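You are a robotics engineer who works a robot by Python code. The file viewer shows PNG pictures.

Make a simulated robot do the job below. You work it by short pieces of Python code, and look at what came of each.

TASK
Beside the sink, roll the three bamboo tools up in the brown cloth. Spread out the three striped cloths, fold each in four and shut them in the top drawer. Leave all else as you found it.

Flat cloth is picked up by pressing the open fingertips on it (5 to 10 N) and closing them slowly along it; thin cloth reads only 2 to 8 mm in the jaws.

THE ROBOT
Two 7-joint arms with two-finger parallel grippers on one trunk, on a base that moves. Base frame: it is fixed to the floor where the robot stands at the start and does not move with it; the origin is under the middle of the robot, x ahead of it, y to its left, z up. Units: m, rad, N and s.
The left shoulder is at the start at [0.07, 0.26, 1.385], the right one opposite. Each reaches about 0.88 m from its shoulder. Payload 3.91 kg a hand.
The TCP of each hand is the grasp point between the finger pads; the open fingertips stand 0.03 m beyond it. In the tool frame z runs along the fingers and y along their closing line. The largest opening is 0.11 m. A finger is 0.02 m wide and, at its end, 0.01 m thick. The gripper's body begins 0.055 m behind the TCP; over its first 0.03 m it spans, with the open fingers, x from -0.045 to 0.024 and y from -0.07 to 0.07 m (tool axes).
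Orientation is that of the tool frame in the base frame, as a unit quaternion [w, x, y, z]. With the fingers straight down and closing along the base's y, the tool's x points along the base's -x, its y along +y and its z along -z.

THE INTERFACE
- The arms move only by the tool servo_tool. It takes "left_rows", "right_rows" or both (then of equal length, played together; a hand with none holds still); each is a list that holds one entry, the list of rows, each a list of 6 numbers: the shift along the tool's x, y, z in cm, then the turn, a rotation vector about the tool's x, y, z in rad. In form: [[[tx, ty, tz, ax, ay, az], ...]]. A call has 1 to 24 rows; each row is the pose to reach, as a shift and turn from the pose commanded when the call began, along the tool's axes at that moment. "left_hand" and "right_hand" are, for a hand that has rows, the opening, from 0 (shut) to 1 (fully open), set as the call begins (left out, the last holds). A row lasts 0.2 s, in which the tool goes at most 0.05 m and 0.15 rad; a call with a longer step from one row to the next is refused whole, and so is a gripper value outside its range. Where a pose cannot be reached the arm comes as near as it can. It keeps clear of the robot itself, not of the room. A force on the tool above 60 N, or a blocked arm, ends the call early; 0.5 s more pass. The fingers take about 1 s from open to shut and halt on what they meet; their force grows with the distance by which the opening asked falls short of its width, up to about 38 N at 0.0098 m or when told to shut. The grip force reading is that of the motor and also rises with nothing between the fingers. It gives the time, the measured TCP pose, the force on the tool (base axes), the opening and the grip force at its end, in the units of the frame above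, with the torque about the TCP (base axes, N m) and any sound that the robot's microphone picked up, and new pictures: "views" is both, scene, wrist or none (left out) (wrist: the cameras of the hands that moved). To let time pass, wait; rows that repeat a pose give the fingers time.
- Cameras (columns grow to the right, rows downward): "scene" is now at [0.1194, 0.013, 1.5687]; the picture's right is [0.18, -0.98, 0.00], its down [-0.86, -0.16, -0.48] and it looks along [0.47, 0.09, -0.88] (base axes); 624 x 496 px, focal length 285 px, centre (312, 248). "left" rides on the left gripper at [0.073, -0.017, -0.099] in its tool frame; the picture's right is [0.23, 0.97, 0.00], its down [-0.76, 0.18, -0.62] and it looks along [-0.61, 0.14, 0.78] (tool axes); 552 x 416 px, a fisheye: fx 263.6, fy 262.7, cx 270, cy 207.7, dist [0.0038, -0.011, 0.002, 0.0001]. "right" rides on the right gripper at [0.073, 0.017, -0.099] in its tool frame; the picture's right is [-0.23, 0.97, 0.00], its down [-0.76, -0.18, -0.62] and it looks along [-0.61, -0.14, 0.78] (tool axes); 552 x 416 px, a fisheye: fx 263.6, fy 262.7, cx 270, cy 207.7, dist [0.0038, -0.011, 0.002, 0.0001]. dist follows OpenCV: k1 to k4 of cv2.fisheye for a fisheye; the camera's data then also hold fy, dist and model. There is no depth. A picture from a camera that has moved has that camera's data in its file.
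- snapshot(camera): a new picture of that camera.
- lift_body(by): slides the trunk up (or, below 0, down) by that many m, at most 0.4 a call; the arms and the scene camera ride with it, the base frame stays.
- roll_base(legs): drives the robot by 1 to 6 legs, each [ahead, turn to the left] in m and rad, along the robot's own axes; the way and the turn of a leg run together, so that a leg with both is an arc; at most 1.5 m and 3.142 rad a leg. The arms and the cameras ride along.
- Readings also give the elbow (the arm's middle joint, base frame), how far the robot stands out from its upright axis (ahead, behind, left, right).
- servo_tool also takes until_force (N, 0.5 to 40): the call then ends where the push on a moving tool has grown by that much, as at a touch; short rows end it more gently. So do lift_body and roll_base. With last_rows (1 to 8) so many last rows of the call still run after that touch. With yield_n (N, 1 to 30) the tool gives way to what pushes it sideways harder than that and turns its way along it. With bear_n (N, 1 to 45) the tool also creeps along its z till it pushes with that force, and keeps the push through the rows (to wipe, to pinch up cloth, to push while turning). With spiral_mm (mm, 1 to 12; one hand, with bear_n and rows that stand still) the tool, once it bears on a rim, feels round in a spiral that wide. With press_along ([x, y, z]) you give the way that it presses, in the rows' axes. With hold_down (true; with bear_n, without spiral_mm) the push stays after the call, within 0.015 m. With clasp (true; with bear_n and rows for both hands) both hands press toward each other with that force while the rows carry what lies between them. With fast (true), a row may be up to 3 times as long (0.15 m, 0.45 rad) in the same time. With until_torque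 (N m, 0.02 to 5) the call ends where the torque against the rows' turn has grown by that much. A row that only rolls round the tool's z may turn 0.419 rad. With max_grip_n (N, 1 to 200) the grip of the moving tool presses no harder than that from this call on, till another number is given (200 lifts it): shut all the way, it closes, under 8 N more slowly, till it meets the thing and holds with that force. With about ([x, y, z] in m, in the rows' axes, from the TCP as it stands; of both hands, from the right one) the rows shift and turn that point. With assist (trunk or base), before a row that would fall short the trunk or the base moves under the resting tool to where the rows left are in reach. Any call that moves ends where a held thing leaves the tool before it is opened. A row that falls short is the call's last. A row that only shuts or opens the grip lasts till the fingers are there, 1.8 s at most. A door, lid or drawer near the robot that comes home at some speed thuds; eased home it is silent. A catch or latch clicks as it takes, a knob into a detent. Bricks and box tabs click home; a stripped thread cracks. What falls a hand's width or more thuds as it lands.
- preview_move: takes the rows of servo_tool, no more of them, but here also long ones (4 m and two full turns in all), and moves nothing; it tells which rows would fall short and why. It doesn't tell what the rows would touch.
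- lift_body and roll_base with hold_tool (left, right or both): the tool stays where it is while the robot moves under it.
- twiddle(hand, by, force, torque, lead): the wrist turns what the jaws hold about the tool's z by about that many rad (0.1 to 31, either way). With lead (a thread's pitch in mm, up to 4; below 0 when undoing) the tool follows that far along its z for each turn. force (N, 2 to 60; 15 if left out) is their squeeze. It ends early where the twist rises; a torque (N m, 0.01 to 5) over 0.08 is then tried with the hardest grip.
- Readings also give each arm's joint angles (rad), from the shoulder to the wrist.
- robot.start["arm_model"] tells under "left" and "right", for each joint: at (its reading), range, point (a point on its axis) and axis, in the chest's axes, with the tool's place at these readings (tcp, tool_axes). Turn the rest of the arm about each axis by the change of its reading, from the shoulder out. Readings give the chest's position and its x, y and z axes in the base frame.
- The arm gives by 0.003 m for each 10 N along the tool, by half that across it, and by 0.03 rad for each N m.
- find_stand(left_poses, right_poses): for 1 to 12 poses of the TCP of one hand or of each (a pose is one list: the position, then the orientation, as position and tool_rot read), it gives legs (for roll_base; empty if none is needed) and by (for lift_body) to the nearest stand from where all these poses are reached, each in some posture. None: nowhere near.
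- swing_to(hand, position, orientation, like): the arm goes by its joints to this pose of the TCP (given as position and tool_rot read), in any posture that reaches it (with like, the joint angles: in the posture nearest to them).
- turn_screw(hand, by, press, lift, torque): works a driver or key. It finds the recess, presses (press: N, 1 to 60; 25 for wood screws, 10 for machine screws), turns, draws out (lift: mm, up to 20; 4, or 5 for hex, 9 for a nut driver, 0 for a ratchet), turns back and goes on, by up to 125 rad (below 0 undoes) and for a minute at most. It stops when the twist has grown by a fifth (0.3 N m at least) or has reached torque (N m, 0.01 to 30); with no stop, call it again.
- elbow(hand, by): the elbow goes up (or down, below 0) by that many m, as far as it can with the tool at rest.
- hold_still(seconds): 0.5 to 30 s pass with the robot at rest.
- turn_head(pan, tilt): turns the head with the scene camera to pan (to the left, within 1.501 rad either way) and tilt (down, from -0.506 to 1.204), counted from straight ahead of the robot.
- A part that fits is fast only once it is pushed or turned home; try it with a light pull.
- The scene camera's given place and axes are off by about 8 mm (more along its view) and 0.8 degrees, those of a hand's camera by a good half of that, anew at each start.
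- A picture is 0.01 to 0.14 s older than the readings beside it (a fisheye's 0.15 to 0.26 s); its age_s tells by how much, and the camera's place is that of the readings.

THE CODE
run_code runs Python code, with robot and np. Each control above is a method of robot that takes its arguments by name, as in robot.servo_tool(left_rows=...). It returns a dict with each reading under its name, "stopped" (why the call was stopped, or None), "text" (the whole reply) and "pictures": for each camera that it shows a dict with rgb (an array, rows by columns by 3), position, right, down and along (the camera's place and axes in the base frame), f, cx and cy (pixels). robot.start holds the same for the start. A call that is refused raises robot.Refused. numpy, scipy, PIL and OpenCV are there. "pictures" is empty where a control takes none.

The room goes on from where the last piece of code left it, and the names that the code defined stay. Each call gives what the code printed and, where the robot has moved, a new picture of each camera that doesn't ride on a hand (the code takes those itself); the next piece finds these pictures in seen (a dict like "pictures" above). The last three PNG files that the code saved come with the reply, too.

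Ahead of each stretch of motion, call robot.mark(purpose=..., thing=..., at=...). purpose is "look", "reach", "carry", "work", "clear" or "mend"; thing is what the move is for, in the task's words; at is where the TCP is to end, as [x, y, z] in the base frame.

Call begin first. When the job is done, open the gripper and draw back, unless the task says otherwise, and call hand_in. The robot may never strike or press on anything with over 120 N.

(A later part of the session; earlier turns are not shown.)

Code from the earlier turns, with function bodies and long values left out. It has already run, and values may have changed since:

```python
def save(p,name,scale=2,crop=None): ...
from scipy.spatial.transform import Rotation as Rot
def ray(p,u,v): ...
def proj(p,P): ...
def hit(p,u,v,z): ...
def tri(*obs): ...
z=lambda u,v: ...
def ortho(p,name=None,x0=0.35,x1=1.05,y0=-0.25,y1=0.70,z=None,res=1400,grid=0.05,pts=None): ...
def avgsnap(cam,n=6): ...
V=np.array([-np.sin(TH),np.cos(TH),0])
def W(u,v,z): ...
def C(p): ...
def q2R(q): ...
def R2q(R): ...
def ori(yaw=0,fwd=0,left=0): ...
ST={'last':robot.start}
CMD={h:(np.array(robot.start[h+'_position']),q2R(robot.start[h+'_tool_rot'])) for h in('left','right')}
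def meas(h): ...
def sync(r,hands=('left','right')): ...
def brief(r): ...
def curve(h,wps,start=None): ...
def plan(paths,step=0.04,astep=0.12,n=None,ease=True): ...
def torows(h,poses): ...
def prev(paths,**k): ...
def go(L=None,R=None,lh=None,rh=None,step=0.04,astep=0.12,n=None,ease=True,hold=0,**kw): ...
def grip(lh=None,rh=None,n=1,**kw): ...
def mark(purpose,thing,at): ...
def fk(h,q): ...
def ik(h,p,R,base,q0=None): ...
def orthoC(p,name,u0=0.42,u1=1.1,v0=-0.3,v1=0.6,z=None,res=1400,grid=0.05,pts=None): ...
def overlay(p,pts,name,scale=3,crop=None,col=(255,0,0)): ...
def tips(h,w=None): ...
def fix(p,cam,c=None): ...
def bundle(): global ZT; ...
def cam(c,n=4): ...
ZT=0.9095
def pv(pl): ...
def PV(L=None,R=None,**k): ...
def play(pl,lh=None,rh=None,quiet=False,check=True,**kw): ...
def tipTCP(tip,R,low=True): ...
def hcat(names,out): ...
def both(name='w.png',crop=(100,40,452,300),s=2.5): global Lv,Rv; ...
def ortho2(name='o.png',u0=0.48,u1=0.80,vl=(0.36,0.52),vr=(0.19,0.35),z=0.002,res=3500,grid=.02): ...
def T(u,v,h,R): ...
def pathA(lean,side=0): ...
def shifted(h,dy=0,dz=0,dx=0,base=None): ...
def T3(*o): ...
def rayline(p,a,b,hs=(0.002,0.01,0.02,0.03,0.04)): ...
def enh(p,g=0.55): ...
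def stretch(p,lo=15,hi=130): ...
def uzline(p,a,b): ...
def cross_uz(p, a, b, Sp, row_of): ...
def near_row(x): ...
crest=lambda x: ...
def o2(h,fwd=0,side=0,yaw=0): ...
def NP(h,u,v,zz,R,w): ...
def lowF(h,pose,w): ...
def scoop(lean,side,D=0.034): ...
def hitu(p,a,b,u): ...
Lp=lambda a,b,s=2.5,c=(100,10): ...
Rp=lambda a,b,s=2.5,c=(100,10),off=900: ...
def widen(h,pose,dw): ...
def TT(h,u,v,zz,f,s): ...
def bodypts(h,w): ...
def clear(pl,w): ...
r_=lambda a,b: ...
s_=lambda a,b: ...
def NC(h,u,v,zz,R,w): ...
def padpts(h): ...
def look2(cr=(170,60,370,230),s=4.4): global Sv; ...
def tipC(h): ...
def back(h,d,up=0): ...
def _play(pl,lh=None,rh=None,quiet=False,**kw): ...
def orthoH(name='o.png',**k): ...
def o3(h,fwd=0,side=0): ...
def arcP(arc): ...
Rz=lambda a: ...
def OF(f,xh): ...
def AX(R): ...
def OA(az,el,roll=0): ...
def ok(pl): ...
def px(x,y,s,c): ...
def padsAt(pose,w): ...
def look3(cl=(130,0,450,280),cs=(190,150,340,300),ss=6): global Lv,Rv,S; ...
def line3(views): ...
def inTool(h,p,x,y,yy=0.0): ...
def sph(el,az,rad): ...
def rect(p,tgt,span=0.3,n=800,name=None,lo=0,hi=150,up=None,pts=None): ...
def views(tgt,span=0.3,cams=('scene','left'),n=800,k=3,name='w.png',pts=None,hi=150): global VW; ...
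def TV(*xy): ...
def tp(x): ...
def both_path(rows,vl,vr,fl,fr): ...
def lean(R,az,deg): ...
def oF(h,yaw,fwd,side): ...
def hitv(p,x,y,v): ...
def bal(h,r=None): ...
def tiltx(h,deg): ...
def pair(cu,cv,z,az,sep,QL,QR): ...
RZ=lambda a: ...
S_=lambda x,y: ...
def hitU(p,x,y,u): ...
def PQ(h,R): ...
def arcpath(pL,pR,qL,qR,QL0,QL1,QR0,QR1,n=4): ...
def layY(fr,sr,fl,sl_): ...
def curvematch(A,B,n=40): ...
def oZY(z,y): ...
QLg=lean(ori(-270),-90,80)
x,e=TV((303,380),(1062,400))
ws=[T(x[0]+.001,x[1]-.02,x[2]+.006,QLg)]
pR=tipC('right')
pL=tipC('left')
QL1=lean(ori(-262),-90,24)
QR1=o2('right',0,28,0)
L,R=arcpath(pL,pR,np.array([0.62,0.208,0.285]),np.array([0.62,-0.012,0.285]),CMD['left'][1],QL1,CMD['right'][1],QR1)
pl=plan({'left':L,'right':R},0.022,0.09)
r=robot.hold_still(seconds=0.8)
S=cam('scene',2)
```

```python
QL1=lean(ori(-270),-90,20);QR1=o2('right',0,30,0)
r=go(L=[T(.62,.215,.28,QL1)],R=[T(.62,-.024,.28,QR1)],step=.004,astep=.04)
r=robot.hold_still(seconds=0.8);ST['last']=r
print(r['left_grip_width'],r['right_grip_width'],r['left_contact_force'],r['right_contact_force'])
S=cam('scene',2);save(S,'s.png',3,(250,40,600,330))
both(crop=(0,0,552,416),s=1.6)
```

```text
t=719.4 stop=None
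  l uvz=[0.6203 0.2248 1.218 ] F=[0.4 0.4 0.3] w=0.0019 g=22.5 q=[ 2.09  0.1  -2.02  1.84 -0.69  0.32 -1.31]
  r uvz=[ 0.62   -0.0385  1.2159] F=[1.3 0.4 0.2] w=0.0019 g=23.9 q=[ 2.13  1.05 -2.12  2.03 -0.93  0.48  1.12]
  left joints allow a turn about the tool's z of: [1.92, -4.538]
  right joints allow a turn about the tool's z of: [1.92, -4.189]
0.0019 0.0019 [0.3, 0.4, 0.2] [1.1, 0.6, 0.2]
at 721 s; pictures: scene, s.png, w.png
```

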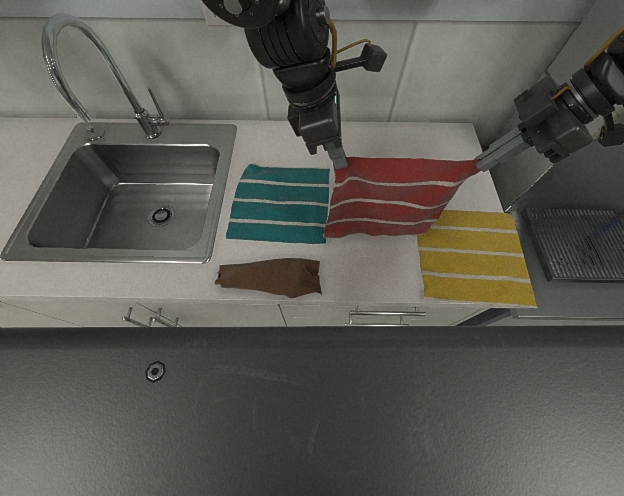

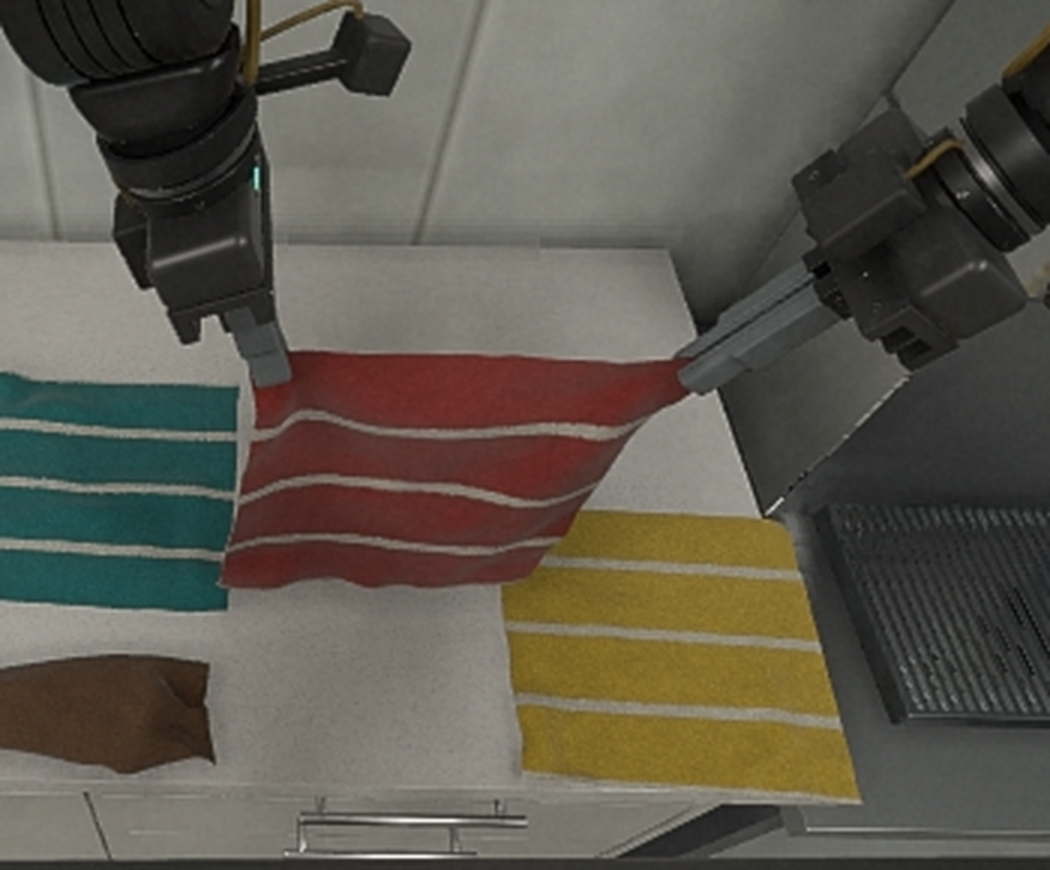

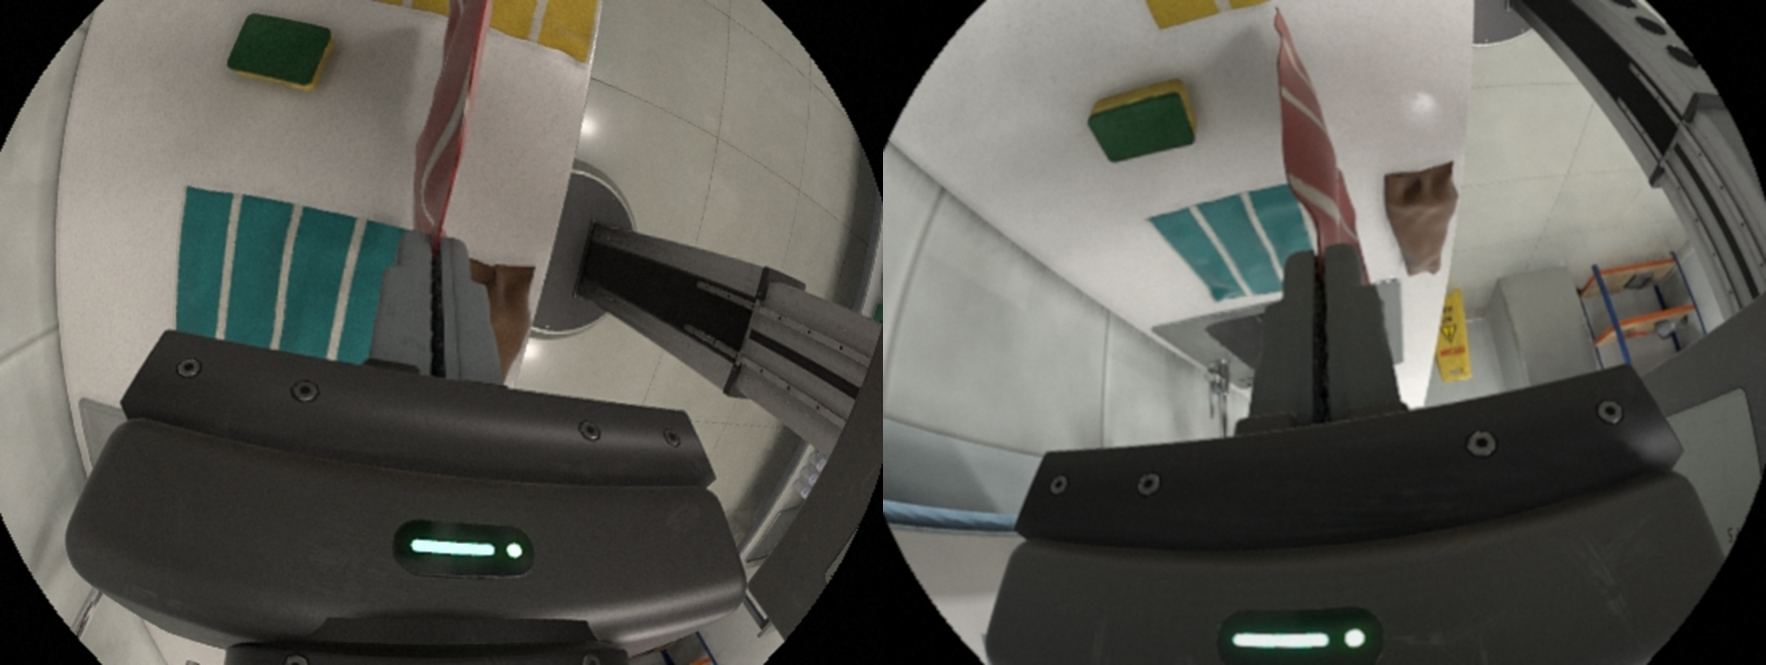

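```python
path=[(.665,.28),(.703,.268),(.692,.230),(.638,.187),(.57,.12),(.517,.056),(.492,.013)]
FV=lambda f:Rot.from_rotvec(-np.radians(f)*V)
Lw=[T(u,v,z,FV(f)*lean(ori(-270),-90,s)) for (u,z),f,s,v in zip(path,[4,8,9,10,12,14,16],[19,18,17,16,14,12,10],[.213,.212,.211,.211,.211,.211,.211])]
Rw=[T(u,v,z,o2('right',f,30)) for (u,z),f,v in zip(path,[6,12,14,16,19,22,24],[-.026,-.027,-.028,-.028,-.028,-.028,-.028])]
pl=plan({'left':Lw,'right':Rw},.02,.11);print(len(pl['left']),clear(pl,.003),pv(pl)['text'][:300])
r=play(pl)
Sv=cam('scene',8);orthoC(stretch(Sv,10,170),'o.png',0.42,0.80,-0.12,0.32,z=ZT+.002,res=2400,grid=.02)
both(crop=(60,0,500,330),s=2)
```

```text
23 {'left': (0.0094, 0.079), 'right': (0.005, 0.0478)} every row is in reach
t=726.1 stop=None
  l uvz=[0.484  0.2162 0.9511] F=[0.4 0.6 0.5] w=0.0019 g=23.0 q=[ 1.37 -0.21 -2.09  1.96 -1.19 -0.68 -1.04]
  r uvz=[ 0.4822 -0.0429  0.9475] F=[ 1.2 -0.3  4.1] w=0.0019 g=24.0 q=[ 1.04  1.29 -2.12  2.22  0.   -0.37  0.19]
  left joints allow a turn about the tool's z of: [2.094, -4.014]
  right joints allow a turn about the tool's z of: [2.793, -3.142]
at 726 s; pictures: scene, o.png, w.png
```

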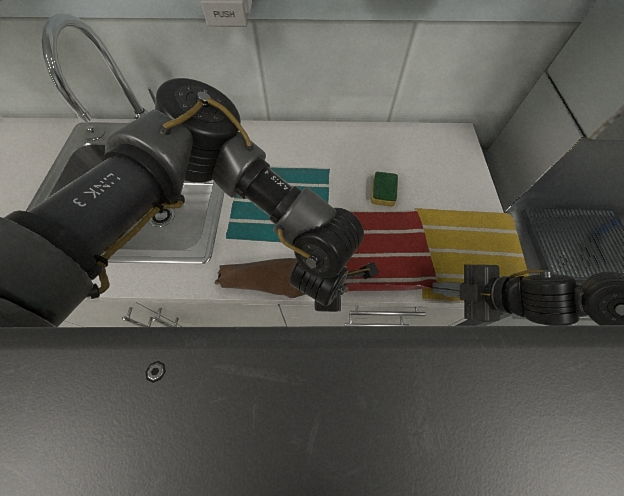

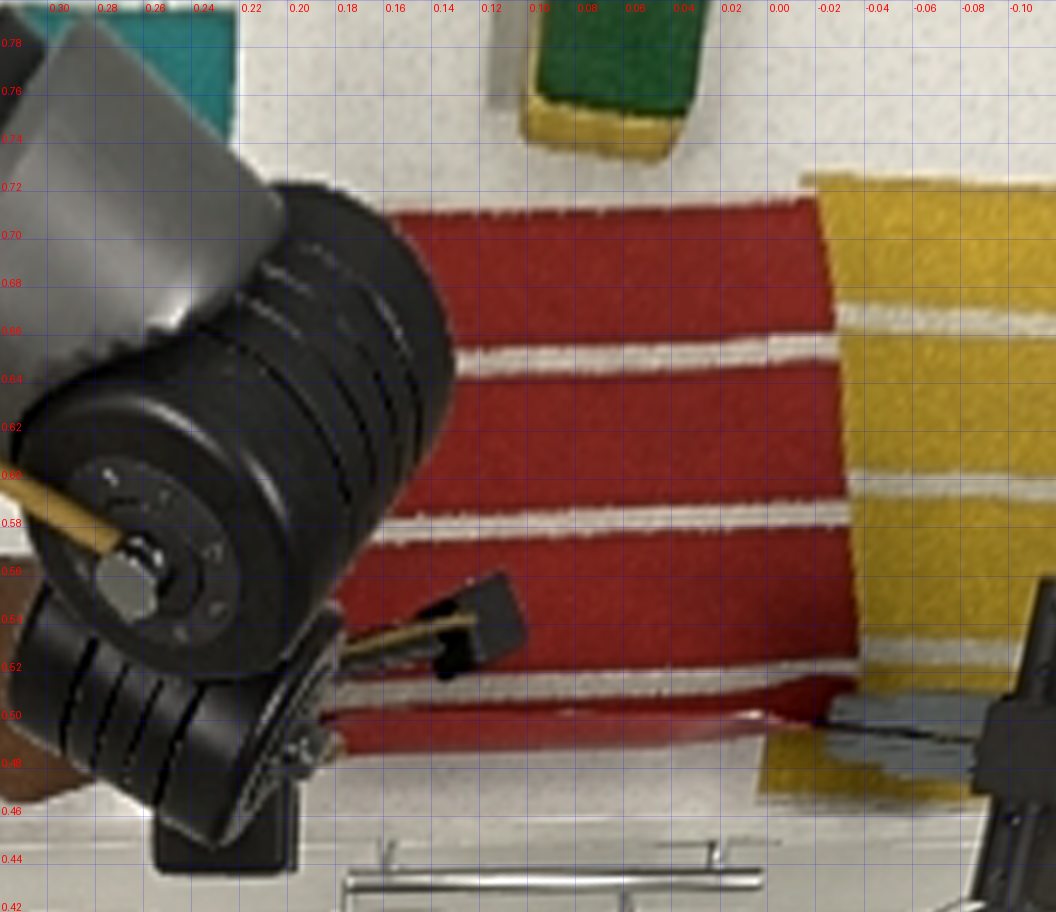

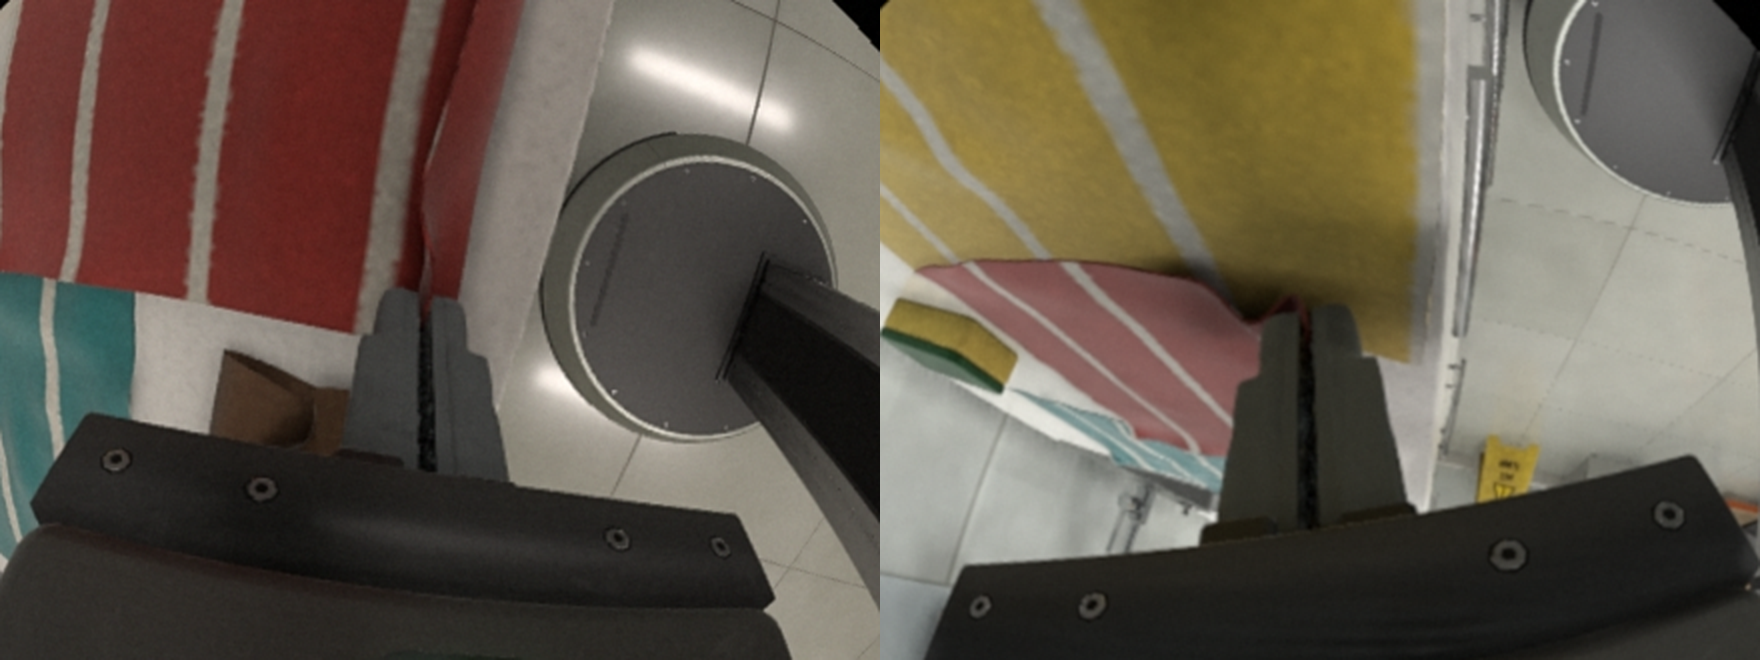

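```python
QL=CMD['left'][1];QR=CMD['right'][1]
Lw=[T(.488,.211,.020,QL),T(.470,.211,.024,QL),T(.452,.211,.045,QL)]
Rw=[T(.488,-.029,.024,QR),T(.470,-.032,.028,QR),T(.452,-.036,.05,QR)]
pl=plan({'left':Lw,'right':Rw},.009,.1);print(len(pl['left']),clear(pl,.026),pv(pl)['text'][:200])
mark('clear','red striped cloth',Rw[-1][0])
r=play(pl,lh=.026,rh=.026)
QLp=PQ('left',ori(-270));QRp=PQ('right',ori(90))
Lw=[T(.49,.205,.10,FV(8)*lean(ori(-270),-90,8)),T(.586,.19,.085,QLp)]
Rw=[T(.49,-.02,.10,o2('right',12,24)),T(.586,.015,.085,QRp)]
pl=plan({'left':Lw,'right':Rw},.03,.12);print(len(pl['left']),clear(pl,.05),pv(pl)['text'][:200])
mark('reach','red striped cloth',Rw[-1][0])
r=play(pl,lh=.05,rh=.05)
r=robot.hold_still(seconds=1.5);ST['last']=r
Sv=cam('scene',8);orthoC(stretch(Sv,10,170),'o.png',0.42,0.92,-0.32,0.55,z=ZT+.002,res=1500,grid=.05)
Lv=cam('left');Rv=cam('right')
orthoC(stretch(Lv,10,170),'l_.png',0.43,0.76,-0.07,0.27,z=ZT+.002,res=2400,grid=.02);orthoC(stretch(Rv,10,170),'r_.png',0.43,0.76,-0.17,0.17,z=ZT+.002,res=2400,grid=.02);hcat(['l_.png','r_.png'],'w.png')
```

```text
8 {'left': (0.0092, 0.0822), 'right': (0.0053, 0.0527)} every row is in reach
t=728.2 stop=None
  l uvz=[0.4442 0.2162 0.9828] F=[0.5 0.5 0.2] w=0.0258 g=0.0 q=[ 1.47 -0.35 -2.12  2.12 -1.27 -0.65 -0.73]
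  r uvz=[ 0.4417 -0.0508  0.9833] F=[1.1 0.3 0.3] w=0.0258 g=0.1 q=[ 1.03  1.43 -2.12  2.37 -0.01 -0.4   0.12]
  left joints allow a turn about the tool's z of: [2.269, -3.665]
  right joints allow a turn about the tool's z of: [2.793, -3.142]
8 {'left': (0.0573, 0.1353), 'right': (0.0544, 0.1127)} every row is in reach
t=730.6 stop=None
  l uvz=[0.5862 0.1894 1.0247] F=[0.7 0.6 0.4] w=0.0498 g=0.0 q=[ 1.59 -0.23 -1.95  1.51 -1.19  0.04 -1.42]
  r uvz=[0.5869 0.015  1.0244] F=[1.3 0.2 0.5] w=0.0502 g=0.1 q=[ 1.61  0.63 -2.    2.07 -1.19 -0.16  1.43]
  left joints allow a turn about the tool's z of: [1.745, -4.538]
  right joints allow a turn about the tool's z of: [1.571, -4.363]
at 732 s; pictures: scene, o.png, w.png
```

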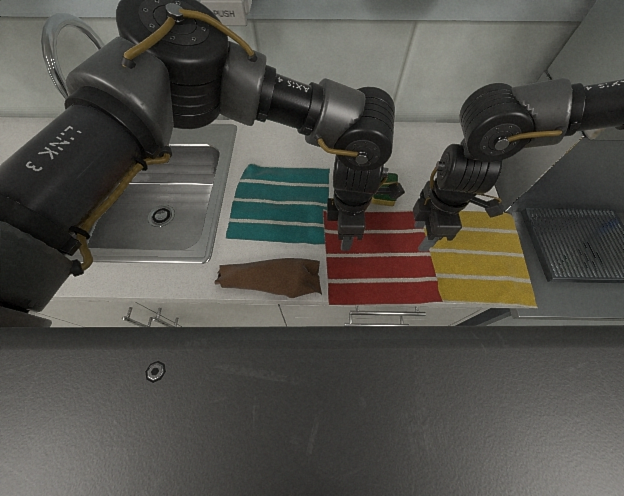

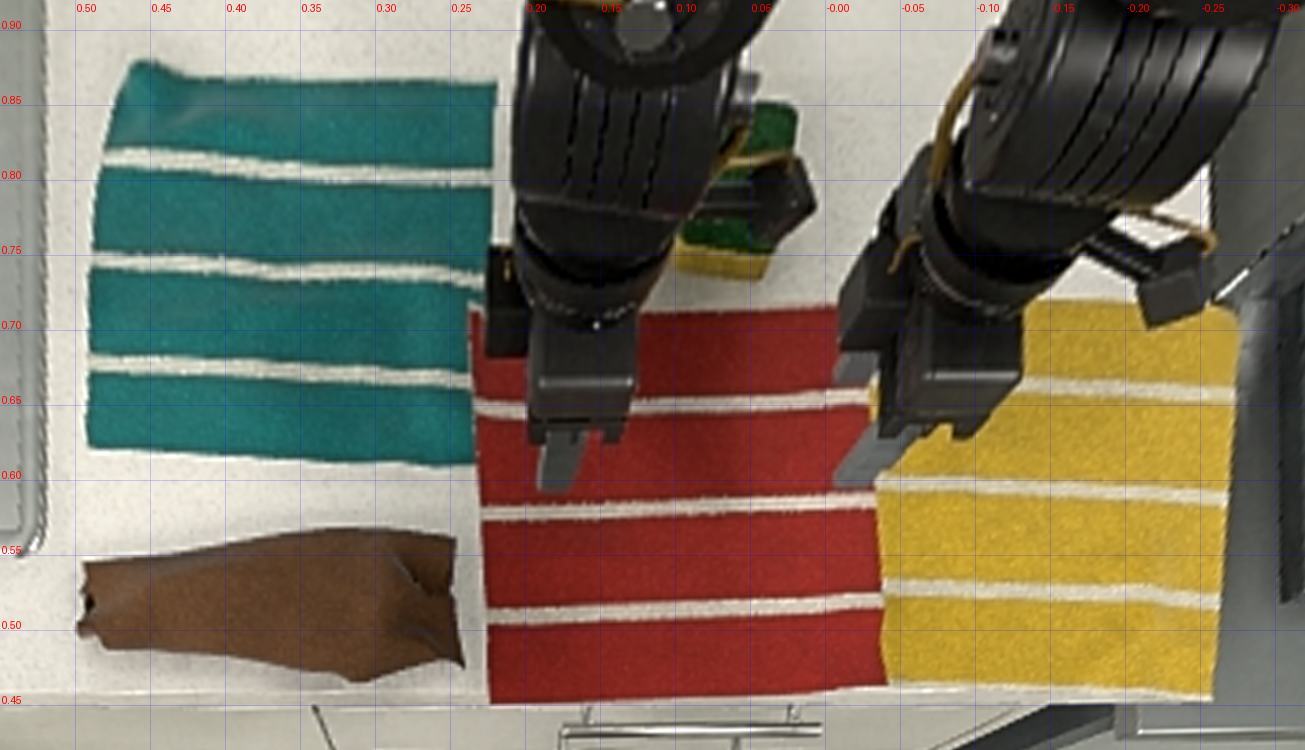

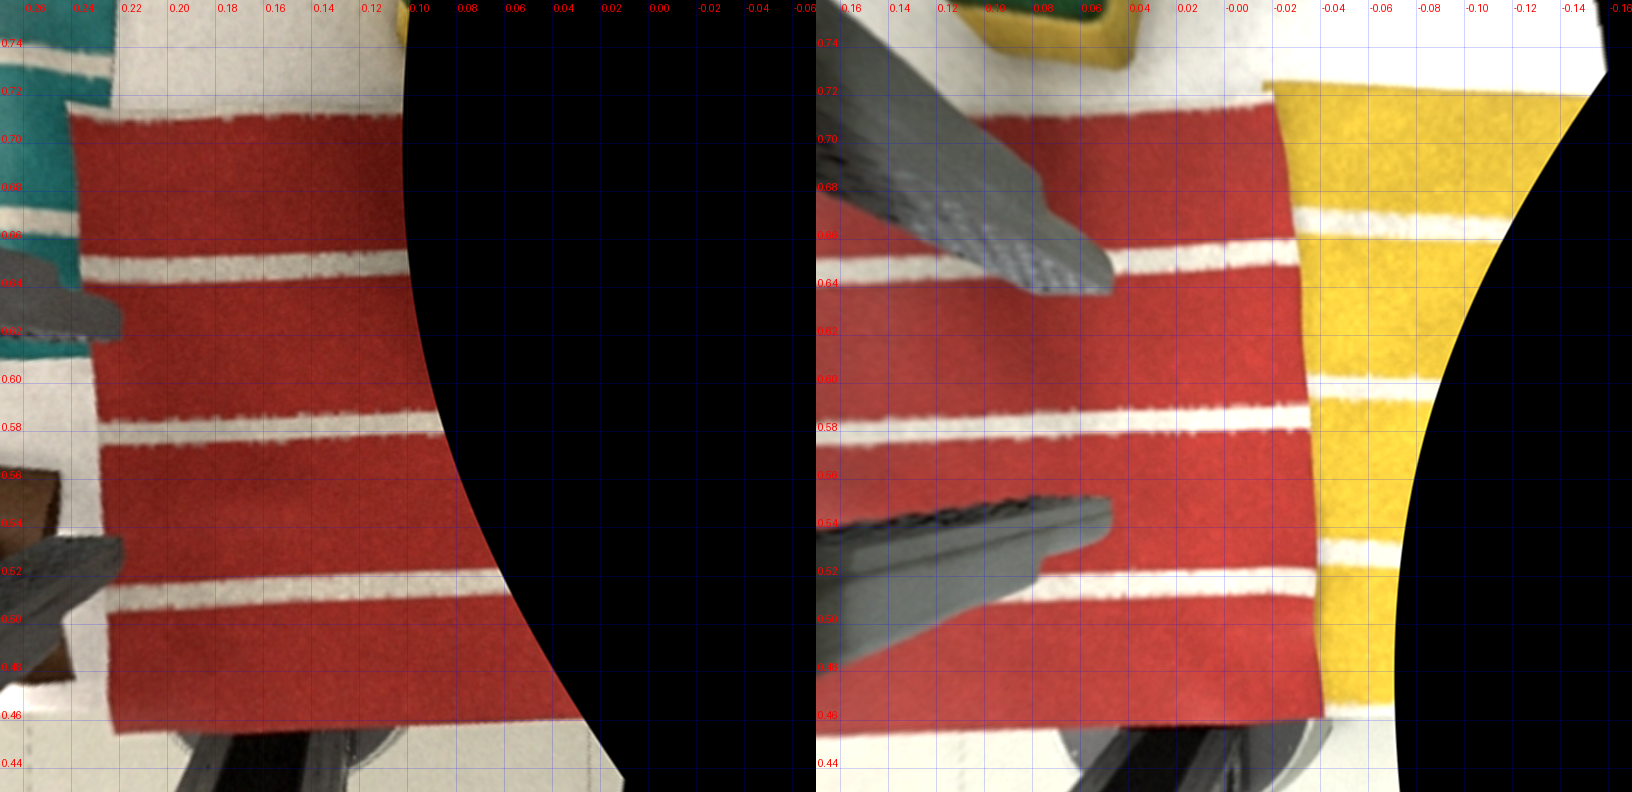

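```python
QLp=PQ('left',ori(-271.5));QRp=PQ('right',ori(88.5))
pL=(.5845,.188);pR=(.5895,.016)
r=go(L=[T(*pL,.014,QLp),T(*pL,-.0005,QLp)],R=[T(*pR,.014,QRp),T(*pR,-.0005,QRp)],lh=.056,rh=.056,step=.014,ease=True,hold=2)
print(bal('left'),bal('right'))
print(C(meas('left')[1].apply([0,1,0])).round(4),C(meas('right')[1].apply([0,1,0])).round(4))
```

```text
t=734.3 stop=None
  l uvz=[0.5842 0.1875 0.9416] F=[ 1.1 -0.7  8.7] w=0.0559 g=0.0 q=[ 1.4  -0.26 -2.03  1.33 -1.13 -0.07 -1.57]
  r uvz=[0.5901 0.0162 0.9415] F=[1.8 0.1 7.2] w=0.0559 g=0.1 q=[ 1.44  0.59 -2.06  1.89 -1.06 -0.28  1.31]
  left joints allow a turn about the tool's z of: [1.571, -4.712]
  right joints allow a turn about the tool's z of: [1.745, -4.363]
(8.7, 1.13) (7.2, 1.19)
[-0.9997  0.0255 -0.0071] [-0.9996  0.0283  0.0028]
at 734 s; pictures: scene
```

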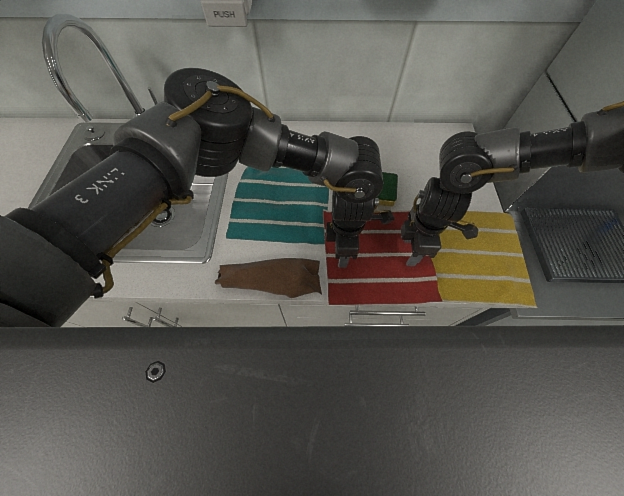

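```python
r=play({'left':[tiltx('left',-.7)]*2,'right':[tiltx('right',-.5)]*2},quiet=True);print(bal('left'),bal('right'))
print(C(meas('left')[1].apply([0,1,0])).round(4),C(meas('right')[1].apply([0,1,0])).round(4))
```

```text
(6.0, -0.16) (7.6, 0.01)
[-0.9997  0.0226  0.    ] [-0.9996  0.0283  0.0071]
at 735 s; pictures: scene
```

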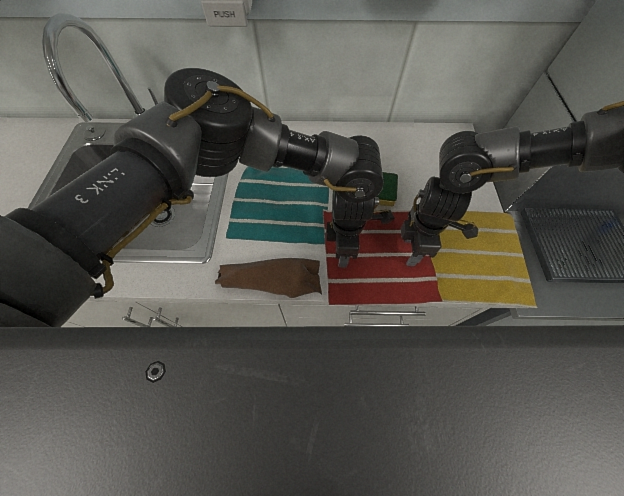

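```python
mark('work','fold the red striped cloth',CMD['right'][0])
r=grip(lh=0,rh=0,n=17,max_grip_n=7.5,check=False)
print(bal('left'),bal('right'))
Sv=cam('scene',6);orthoC(stretch(Sv,10,170),'o.png',0.42,0.80,-0.12,0.32,z=ZT+.002,res=2400,grid=.02)
both(crop=(60,0,500,330),s=2)
```

```text
t=742.1 stop=None
  l uvz=[0.5846 0.1876 0.9416] F=[1.2 0.6 6.2] w=0.0023 g=21.6 q=[ 1.4  -0.27 -2.03  1.32 -1.13 -0.05 -1.58]
  r uvz=[0.5902 0.0169 0.9415] F=[ 1.1 -0.7  6.4] w=0.0023 g=8.1 q=[ 1.43  0.58 -2.05  1.88 -1.07 -0.26  1.31]
  left joints allow a turn about the tool's z of: [1.571, -4.712]
  right joints allow a turn about the tool's z of: [1.745, -4.363]
(6.2, 4.2) (6.4, 6.7)
at 742 s; pictures: scene, o.png, w.png
```

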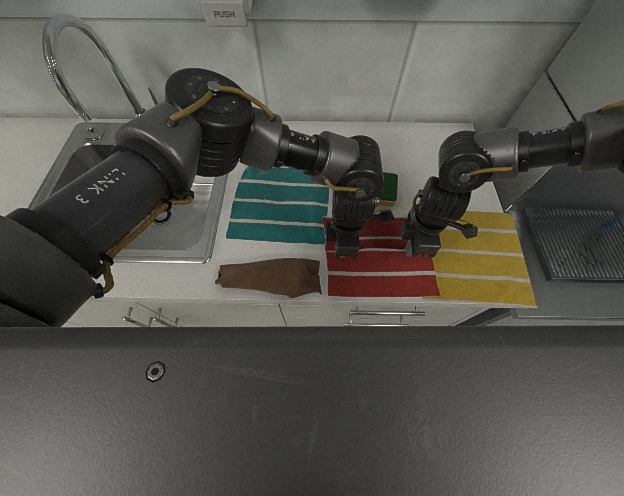

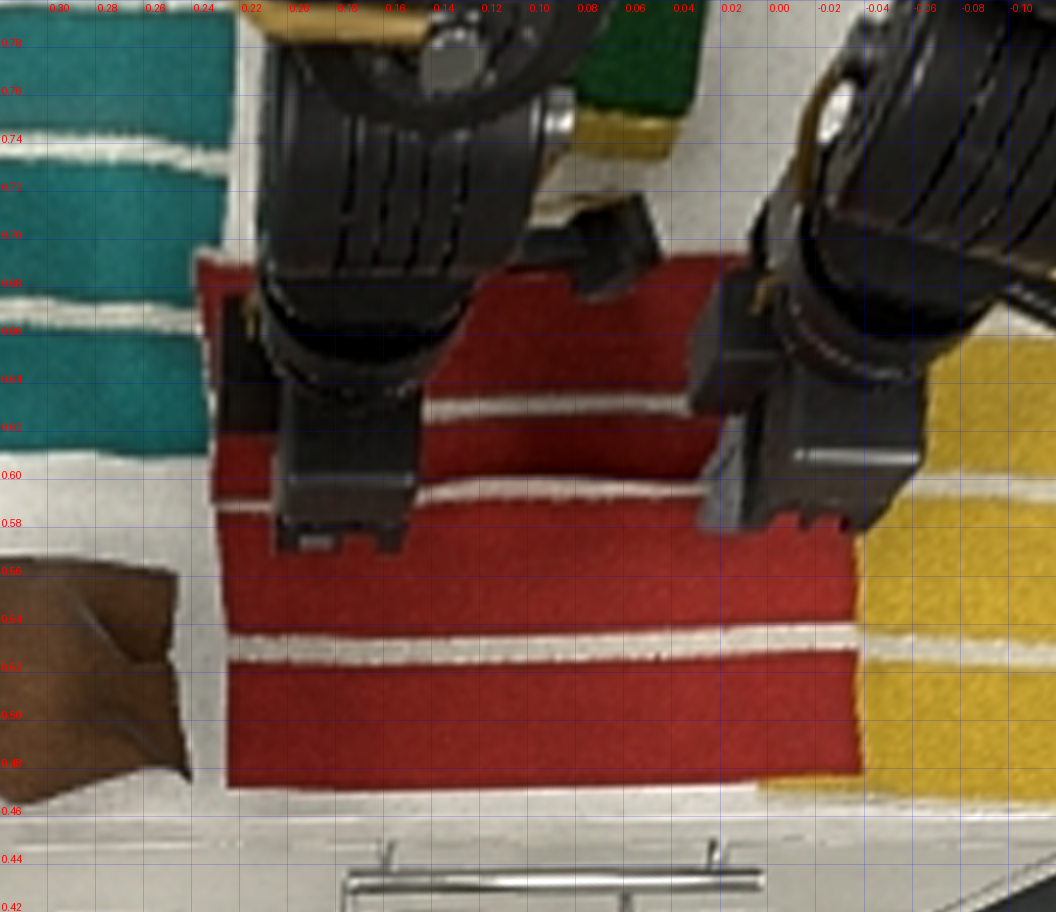

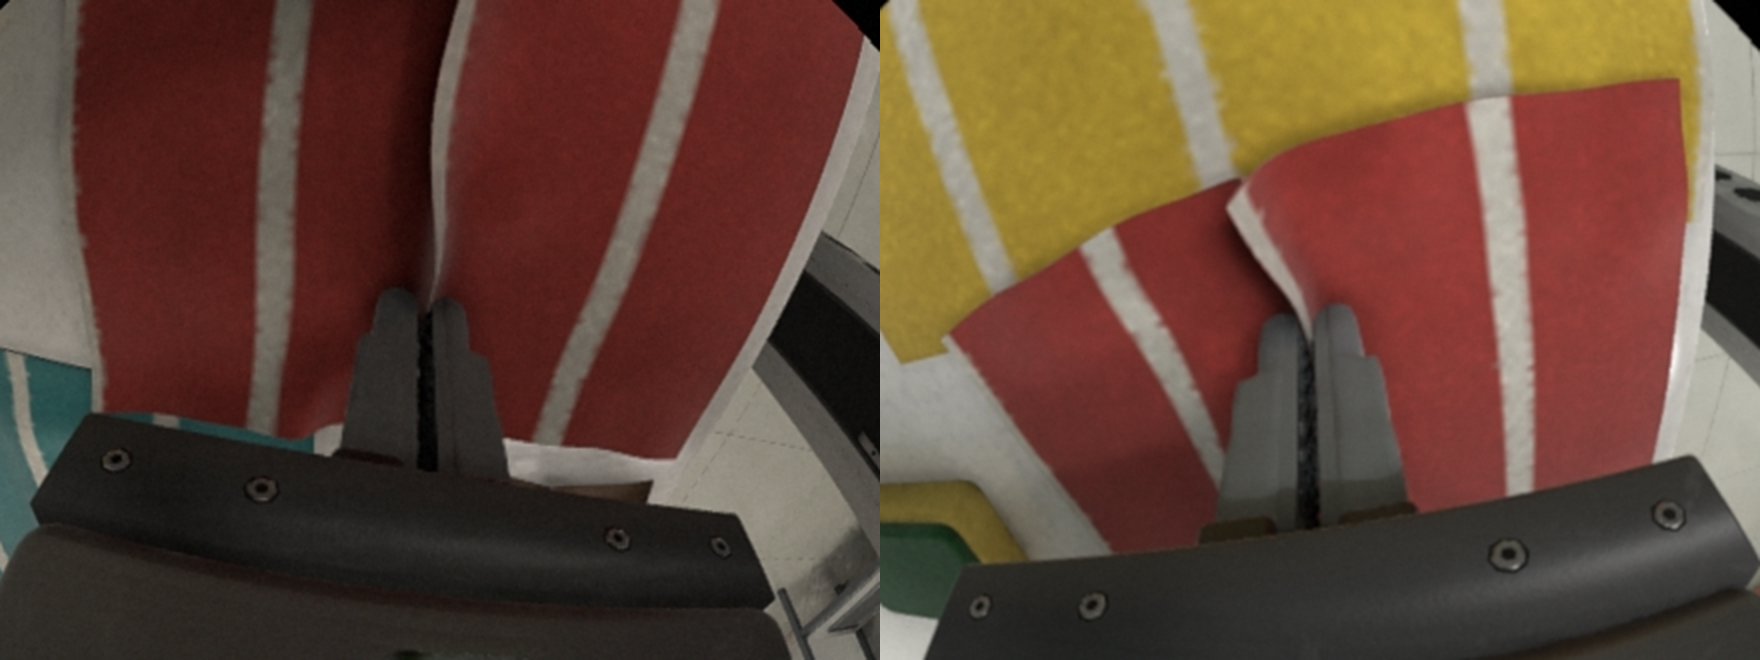

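```python
def foldpath(pts,vL,vR,du,fl,sl_,fr,sr,yl=-270,yr=90):
    Lw=[T(u-du*k,vL,z,FV(f)*lean(ori(yl),-90,s)) for (u,z,k),f,s in zip(pts,fl,sl_)]
    Rw=[T(u+du*k,vR,z,FV(f)*lean(ori(yr),90,s)) for (u,z,k),f,s in zip(pts,fr,sr)]
    return Lw,Rw
up=[(.591,.03,1),(.607,.09,.5),(.622,.138,0)]
dn=[(.613,.106,0),(.577,.073,0),(.533,.039,0),(.505,.013,0)]
for fe,se,fl,sl_ in [(30,8,25,8),(25,10,20,8),(20,12,18,8),(20,18,16,10)]:
    Lw,Rw=foldpath(up+dn,.188,.015,.0025,[0,0,0,3,fl*.4,fl*.75,fl],[0,1,2,3,sl_*.6,sl_*.8,sl_],[0,0,0,3,fe*.4,fe*.75,fe],[0,1,2,3,se*.6,se*.8,se])
    pl=plan({'left':Lw,'right':Rw},.02,.11);print(len(pl['left']),clear({h:pl[h][-4:] for h in pl},.003),pv(pl)['text'][:400])
```

```text
18 {'left': (0.0082, 0.071), 'right': (0.0074, 0.0697)} every row is in reach
18 {'left': (0.009, 0.0753), 'right': (0.0079, 0.0726)} every row is in reach
18 {'left': (0.0094, 0.077), 'right': (0.0084, 0.0755)} every row is in reach
18 {'left': (0.0094, 0.0767), 'right': (0.0074, 0.0709)} every row is in reach
at 742 s; pictures: scene
```

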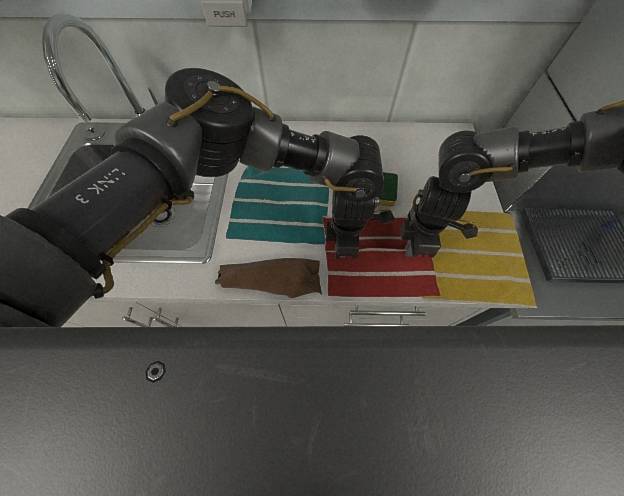

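```python
Lw,Rw=foldpath(up,.189,.016,.0025,[0,0,0],[0,1,2],[0,0,0],[0,1,2])
pl=plan({'left':Lw,'right':Rw},.018,.11)
mark('work','fold the red striped cloth',T(.505,.016,.013,QRp)[0])
r=play(pl,lh=0,rh=0,max_grip_n=15)
Sv=cam('scene',2);save(Sv,'s.png',3.5,(280,120,560,330))
both(crop=(0,0,552,416),s=1.6)
```

```text
t=744.6 stop=None
  l uvz=[0.6227 0.19   1.0774] F=[0.6 0.2 0.4] w=0.0023 g=21.4 q=[ 1.69 -0.2  -1.9   1.45 -1.2   0.16 -1.5 ]
  r uvz=[0.6226 0.0155 1.0774] F=[1.2 0.4 0.3] w=0.0023 g=14.5 q=[ 1.72  0.65 -1.95  2.02 -1.23 -0.02  1.37]
  left joints allow a turn about the tool's z of: [1.745, -4.538]
  right joints allow a turn about the tool's z of: [1.571, -4.363]
at 746 s; pictures: scene, s.png, w.png
```

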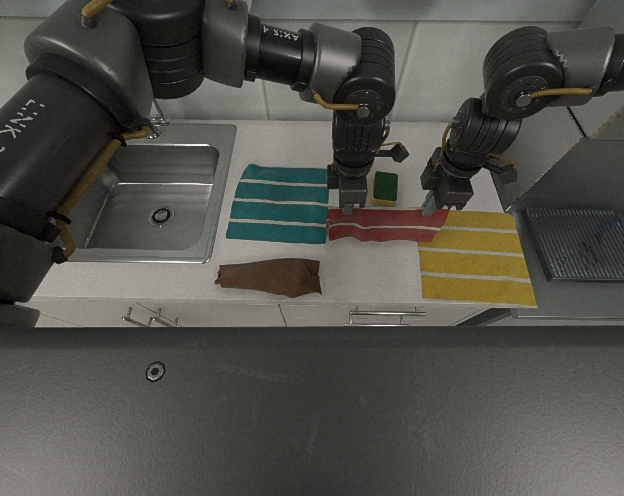

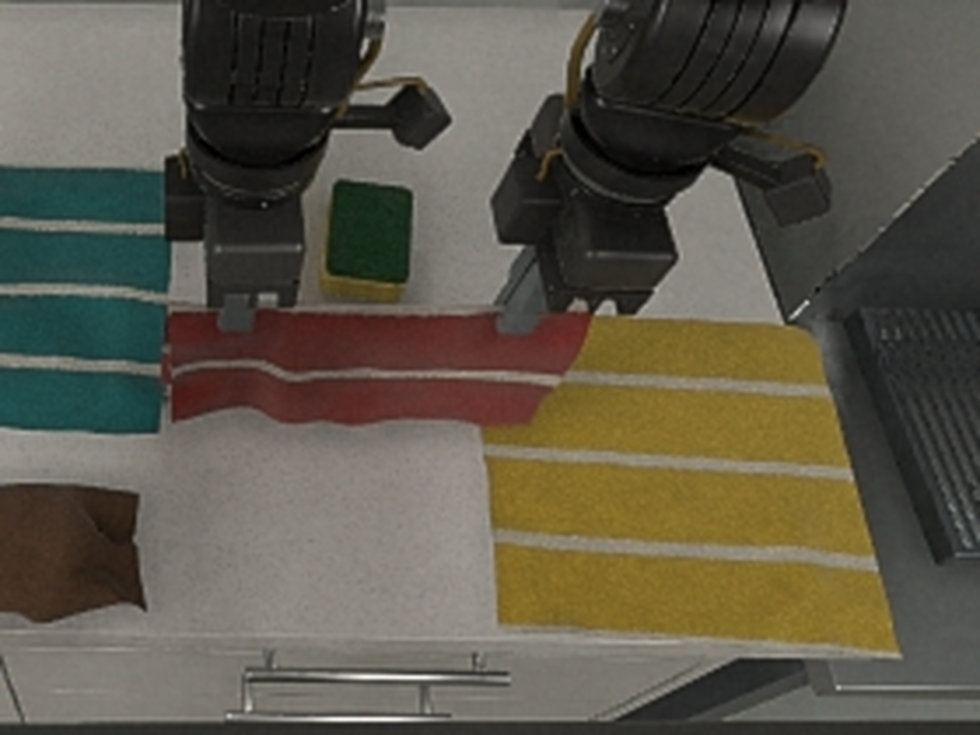

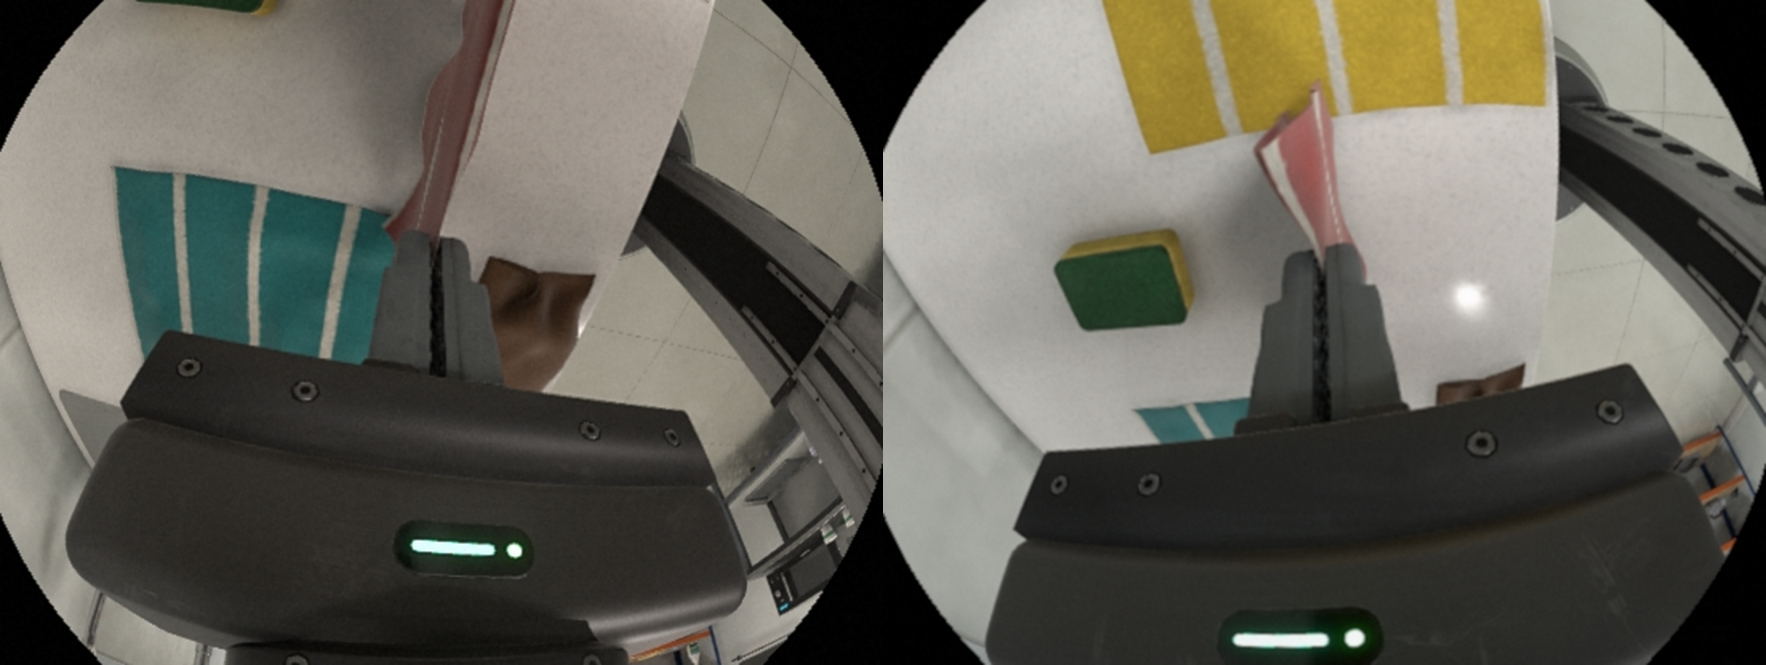

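```python
Lw,Rw=foldpath(dn,.188,.015,0,[3,10,19,26],[3,5,6,7],[3,12,22,30],[3,5,6,7])
pl=plan({'left':Lw,'right':Rw},.016,.11)
r=play(pl)
Sv=cam('scene',6);orthoC(stretch(Sv,10,170),'o.png',0.42,0.80,-0.12,0.32,z=ZT+.002,res=2400,grid=.02)
both(crop=(60,0,500,330),s=2)
```

```text
t=749.6 stop=None
  l uvz=[0.4931 0.1914 0.9491] F=[ 0.6 -0.7  0.2] w=0.0023 g=20.4 q=[ 1.38 -0.4  -2.18  1.86 -1.32 -0.74 -0.83]
  r uvz=[0.4909 0.0123 0.9476] F=[1.1 1.  0.4] w=0.0023 g=14.4 q=[ 0.67  1.   -1.61  2.38 -0.32 -1.24  0.36]
  left joints allow a turn about the tool's z of: [2.094, -3.84]
  right joints allow a turn about the tool's z of: [3.316, -3.84]
at 750 s; pictures: scene, o.png, w.png
```

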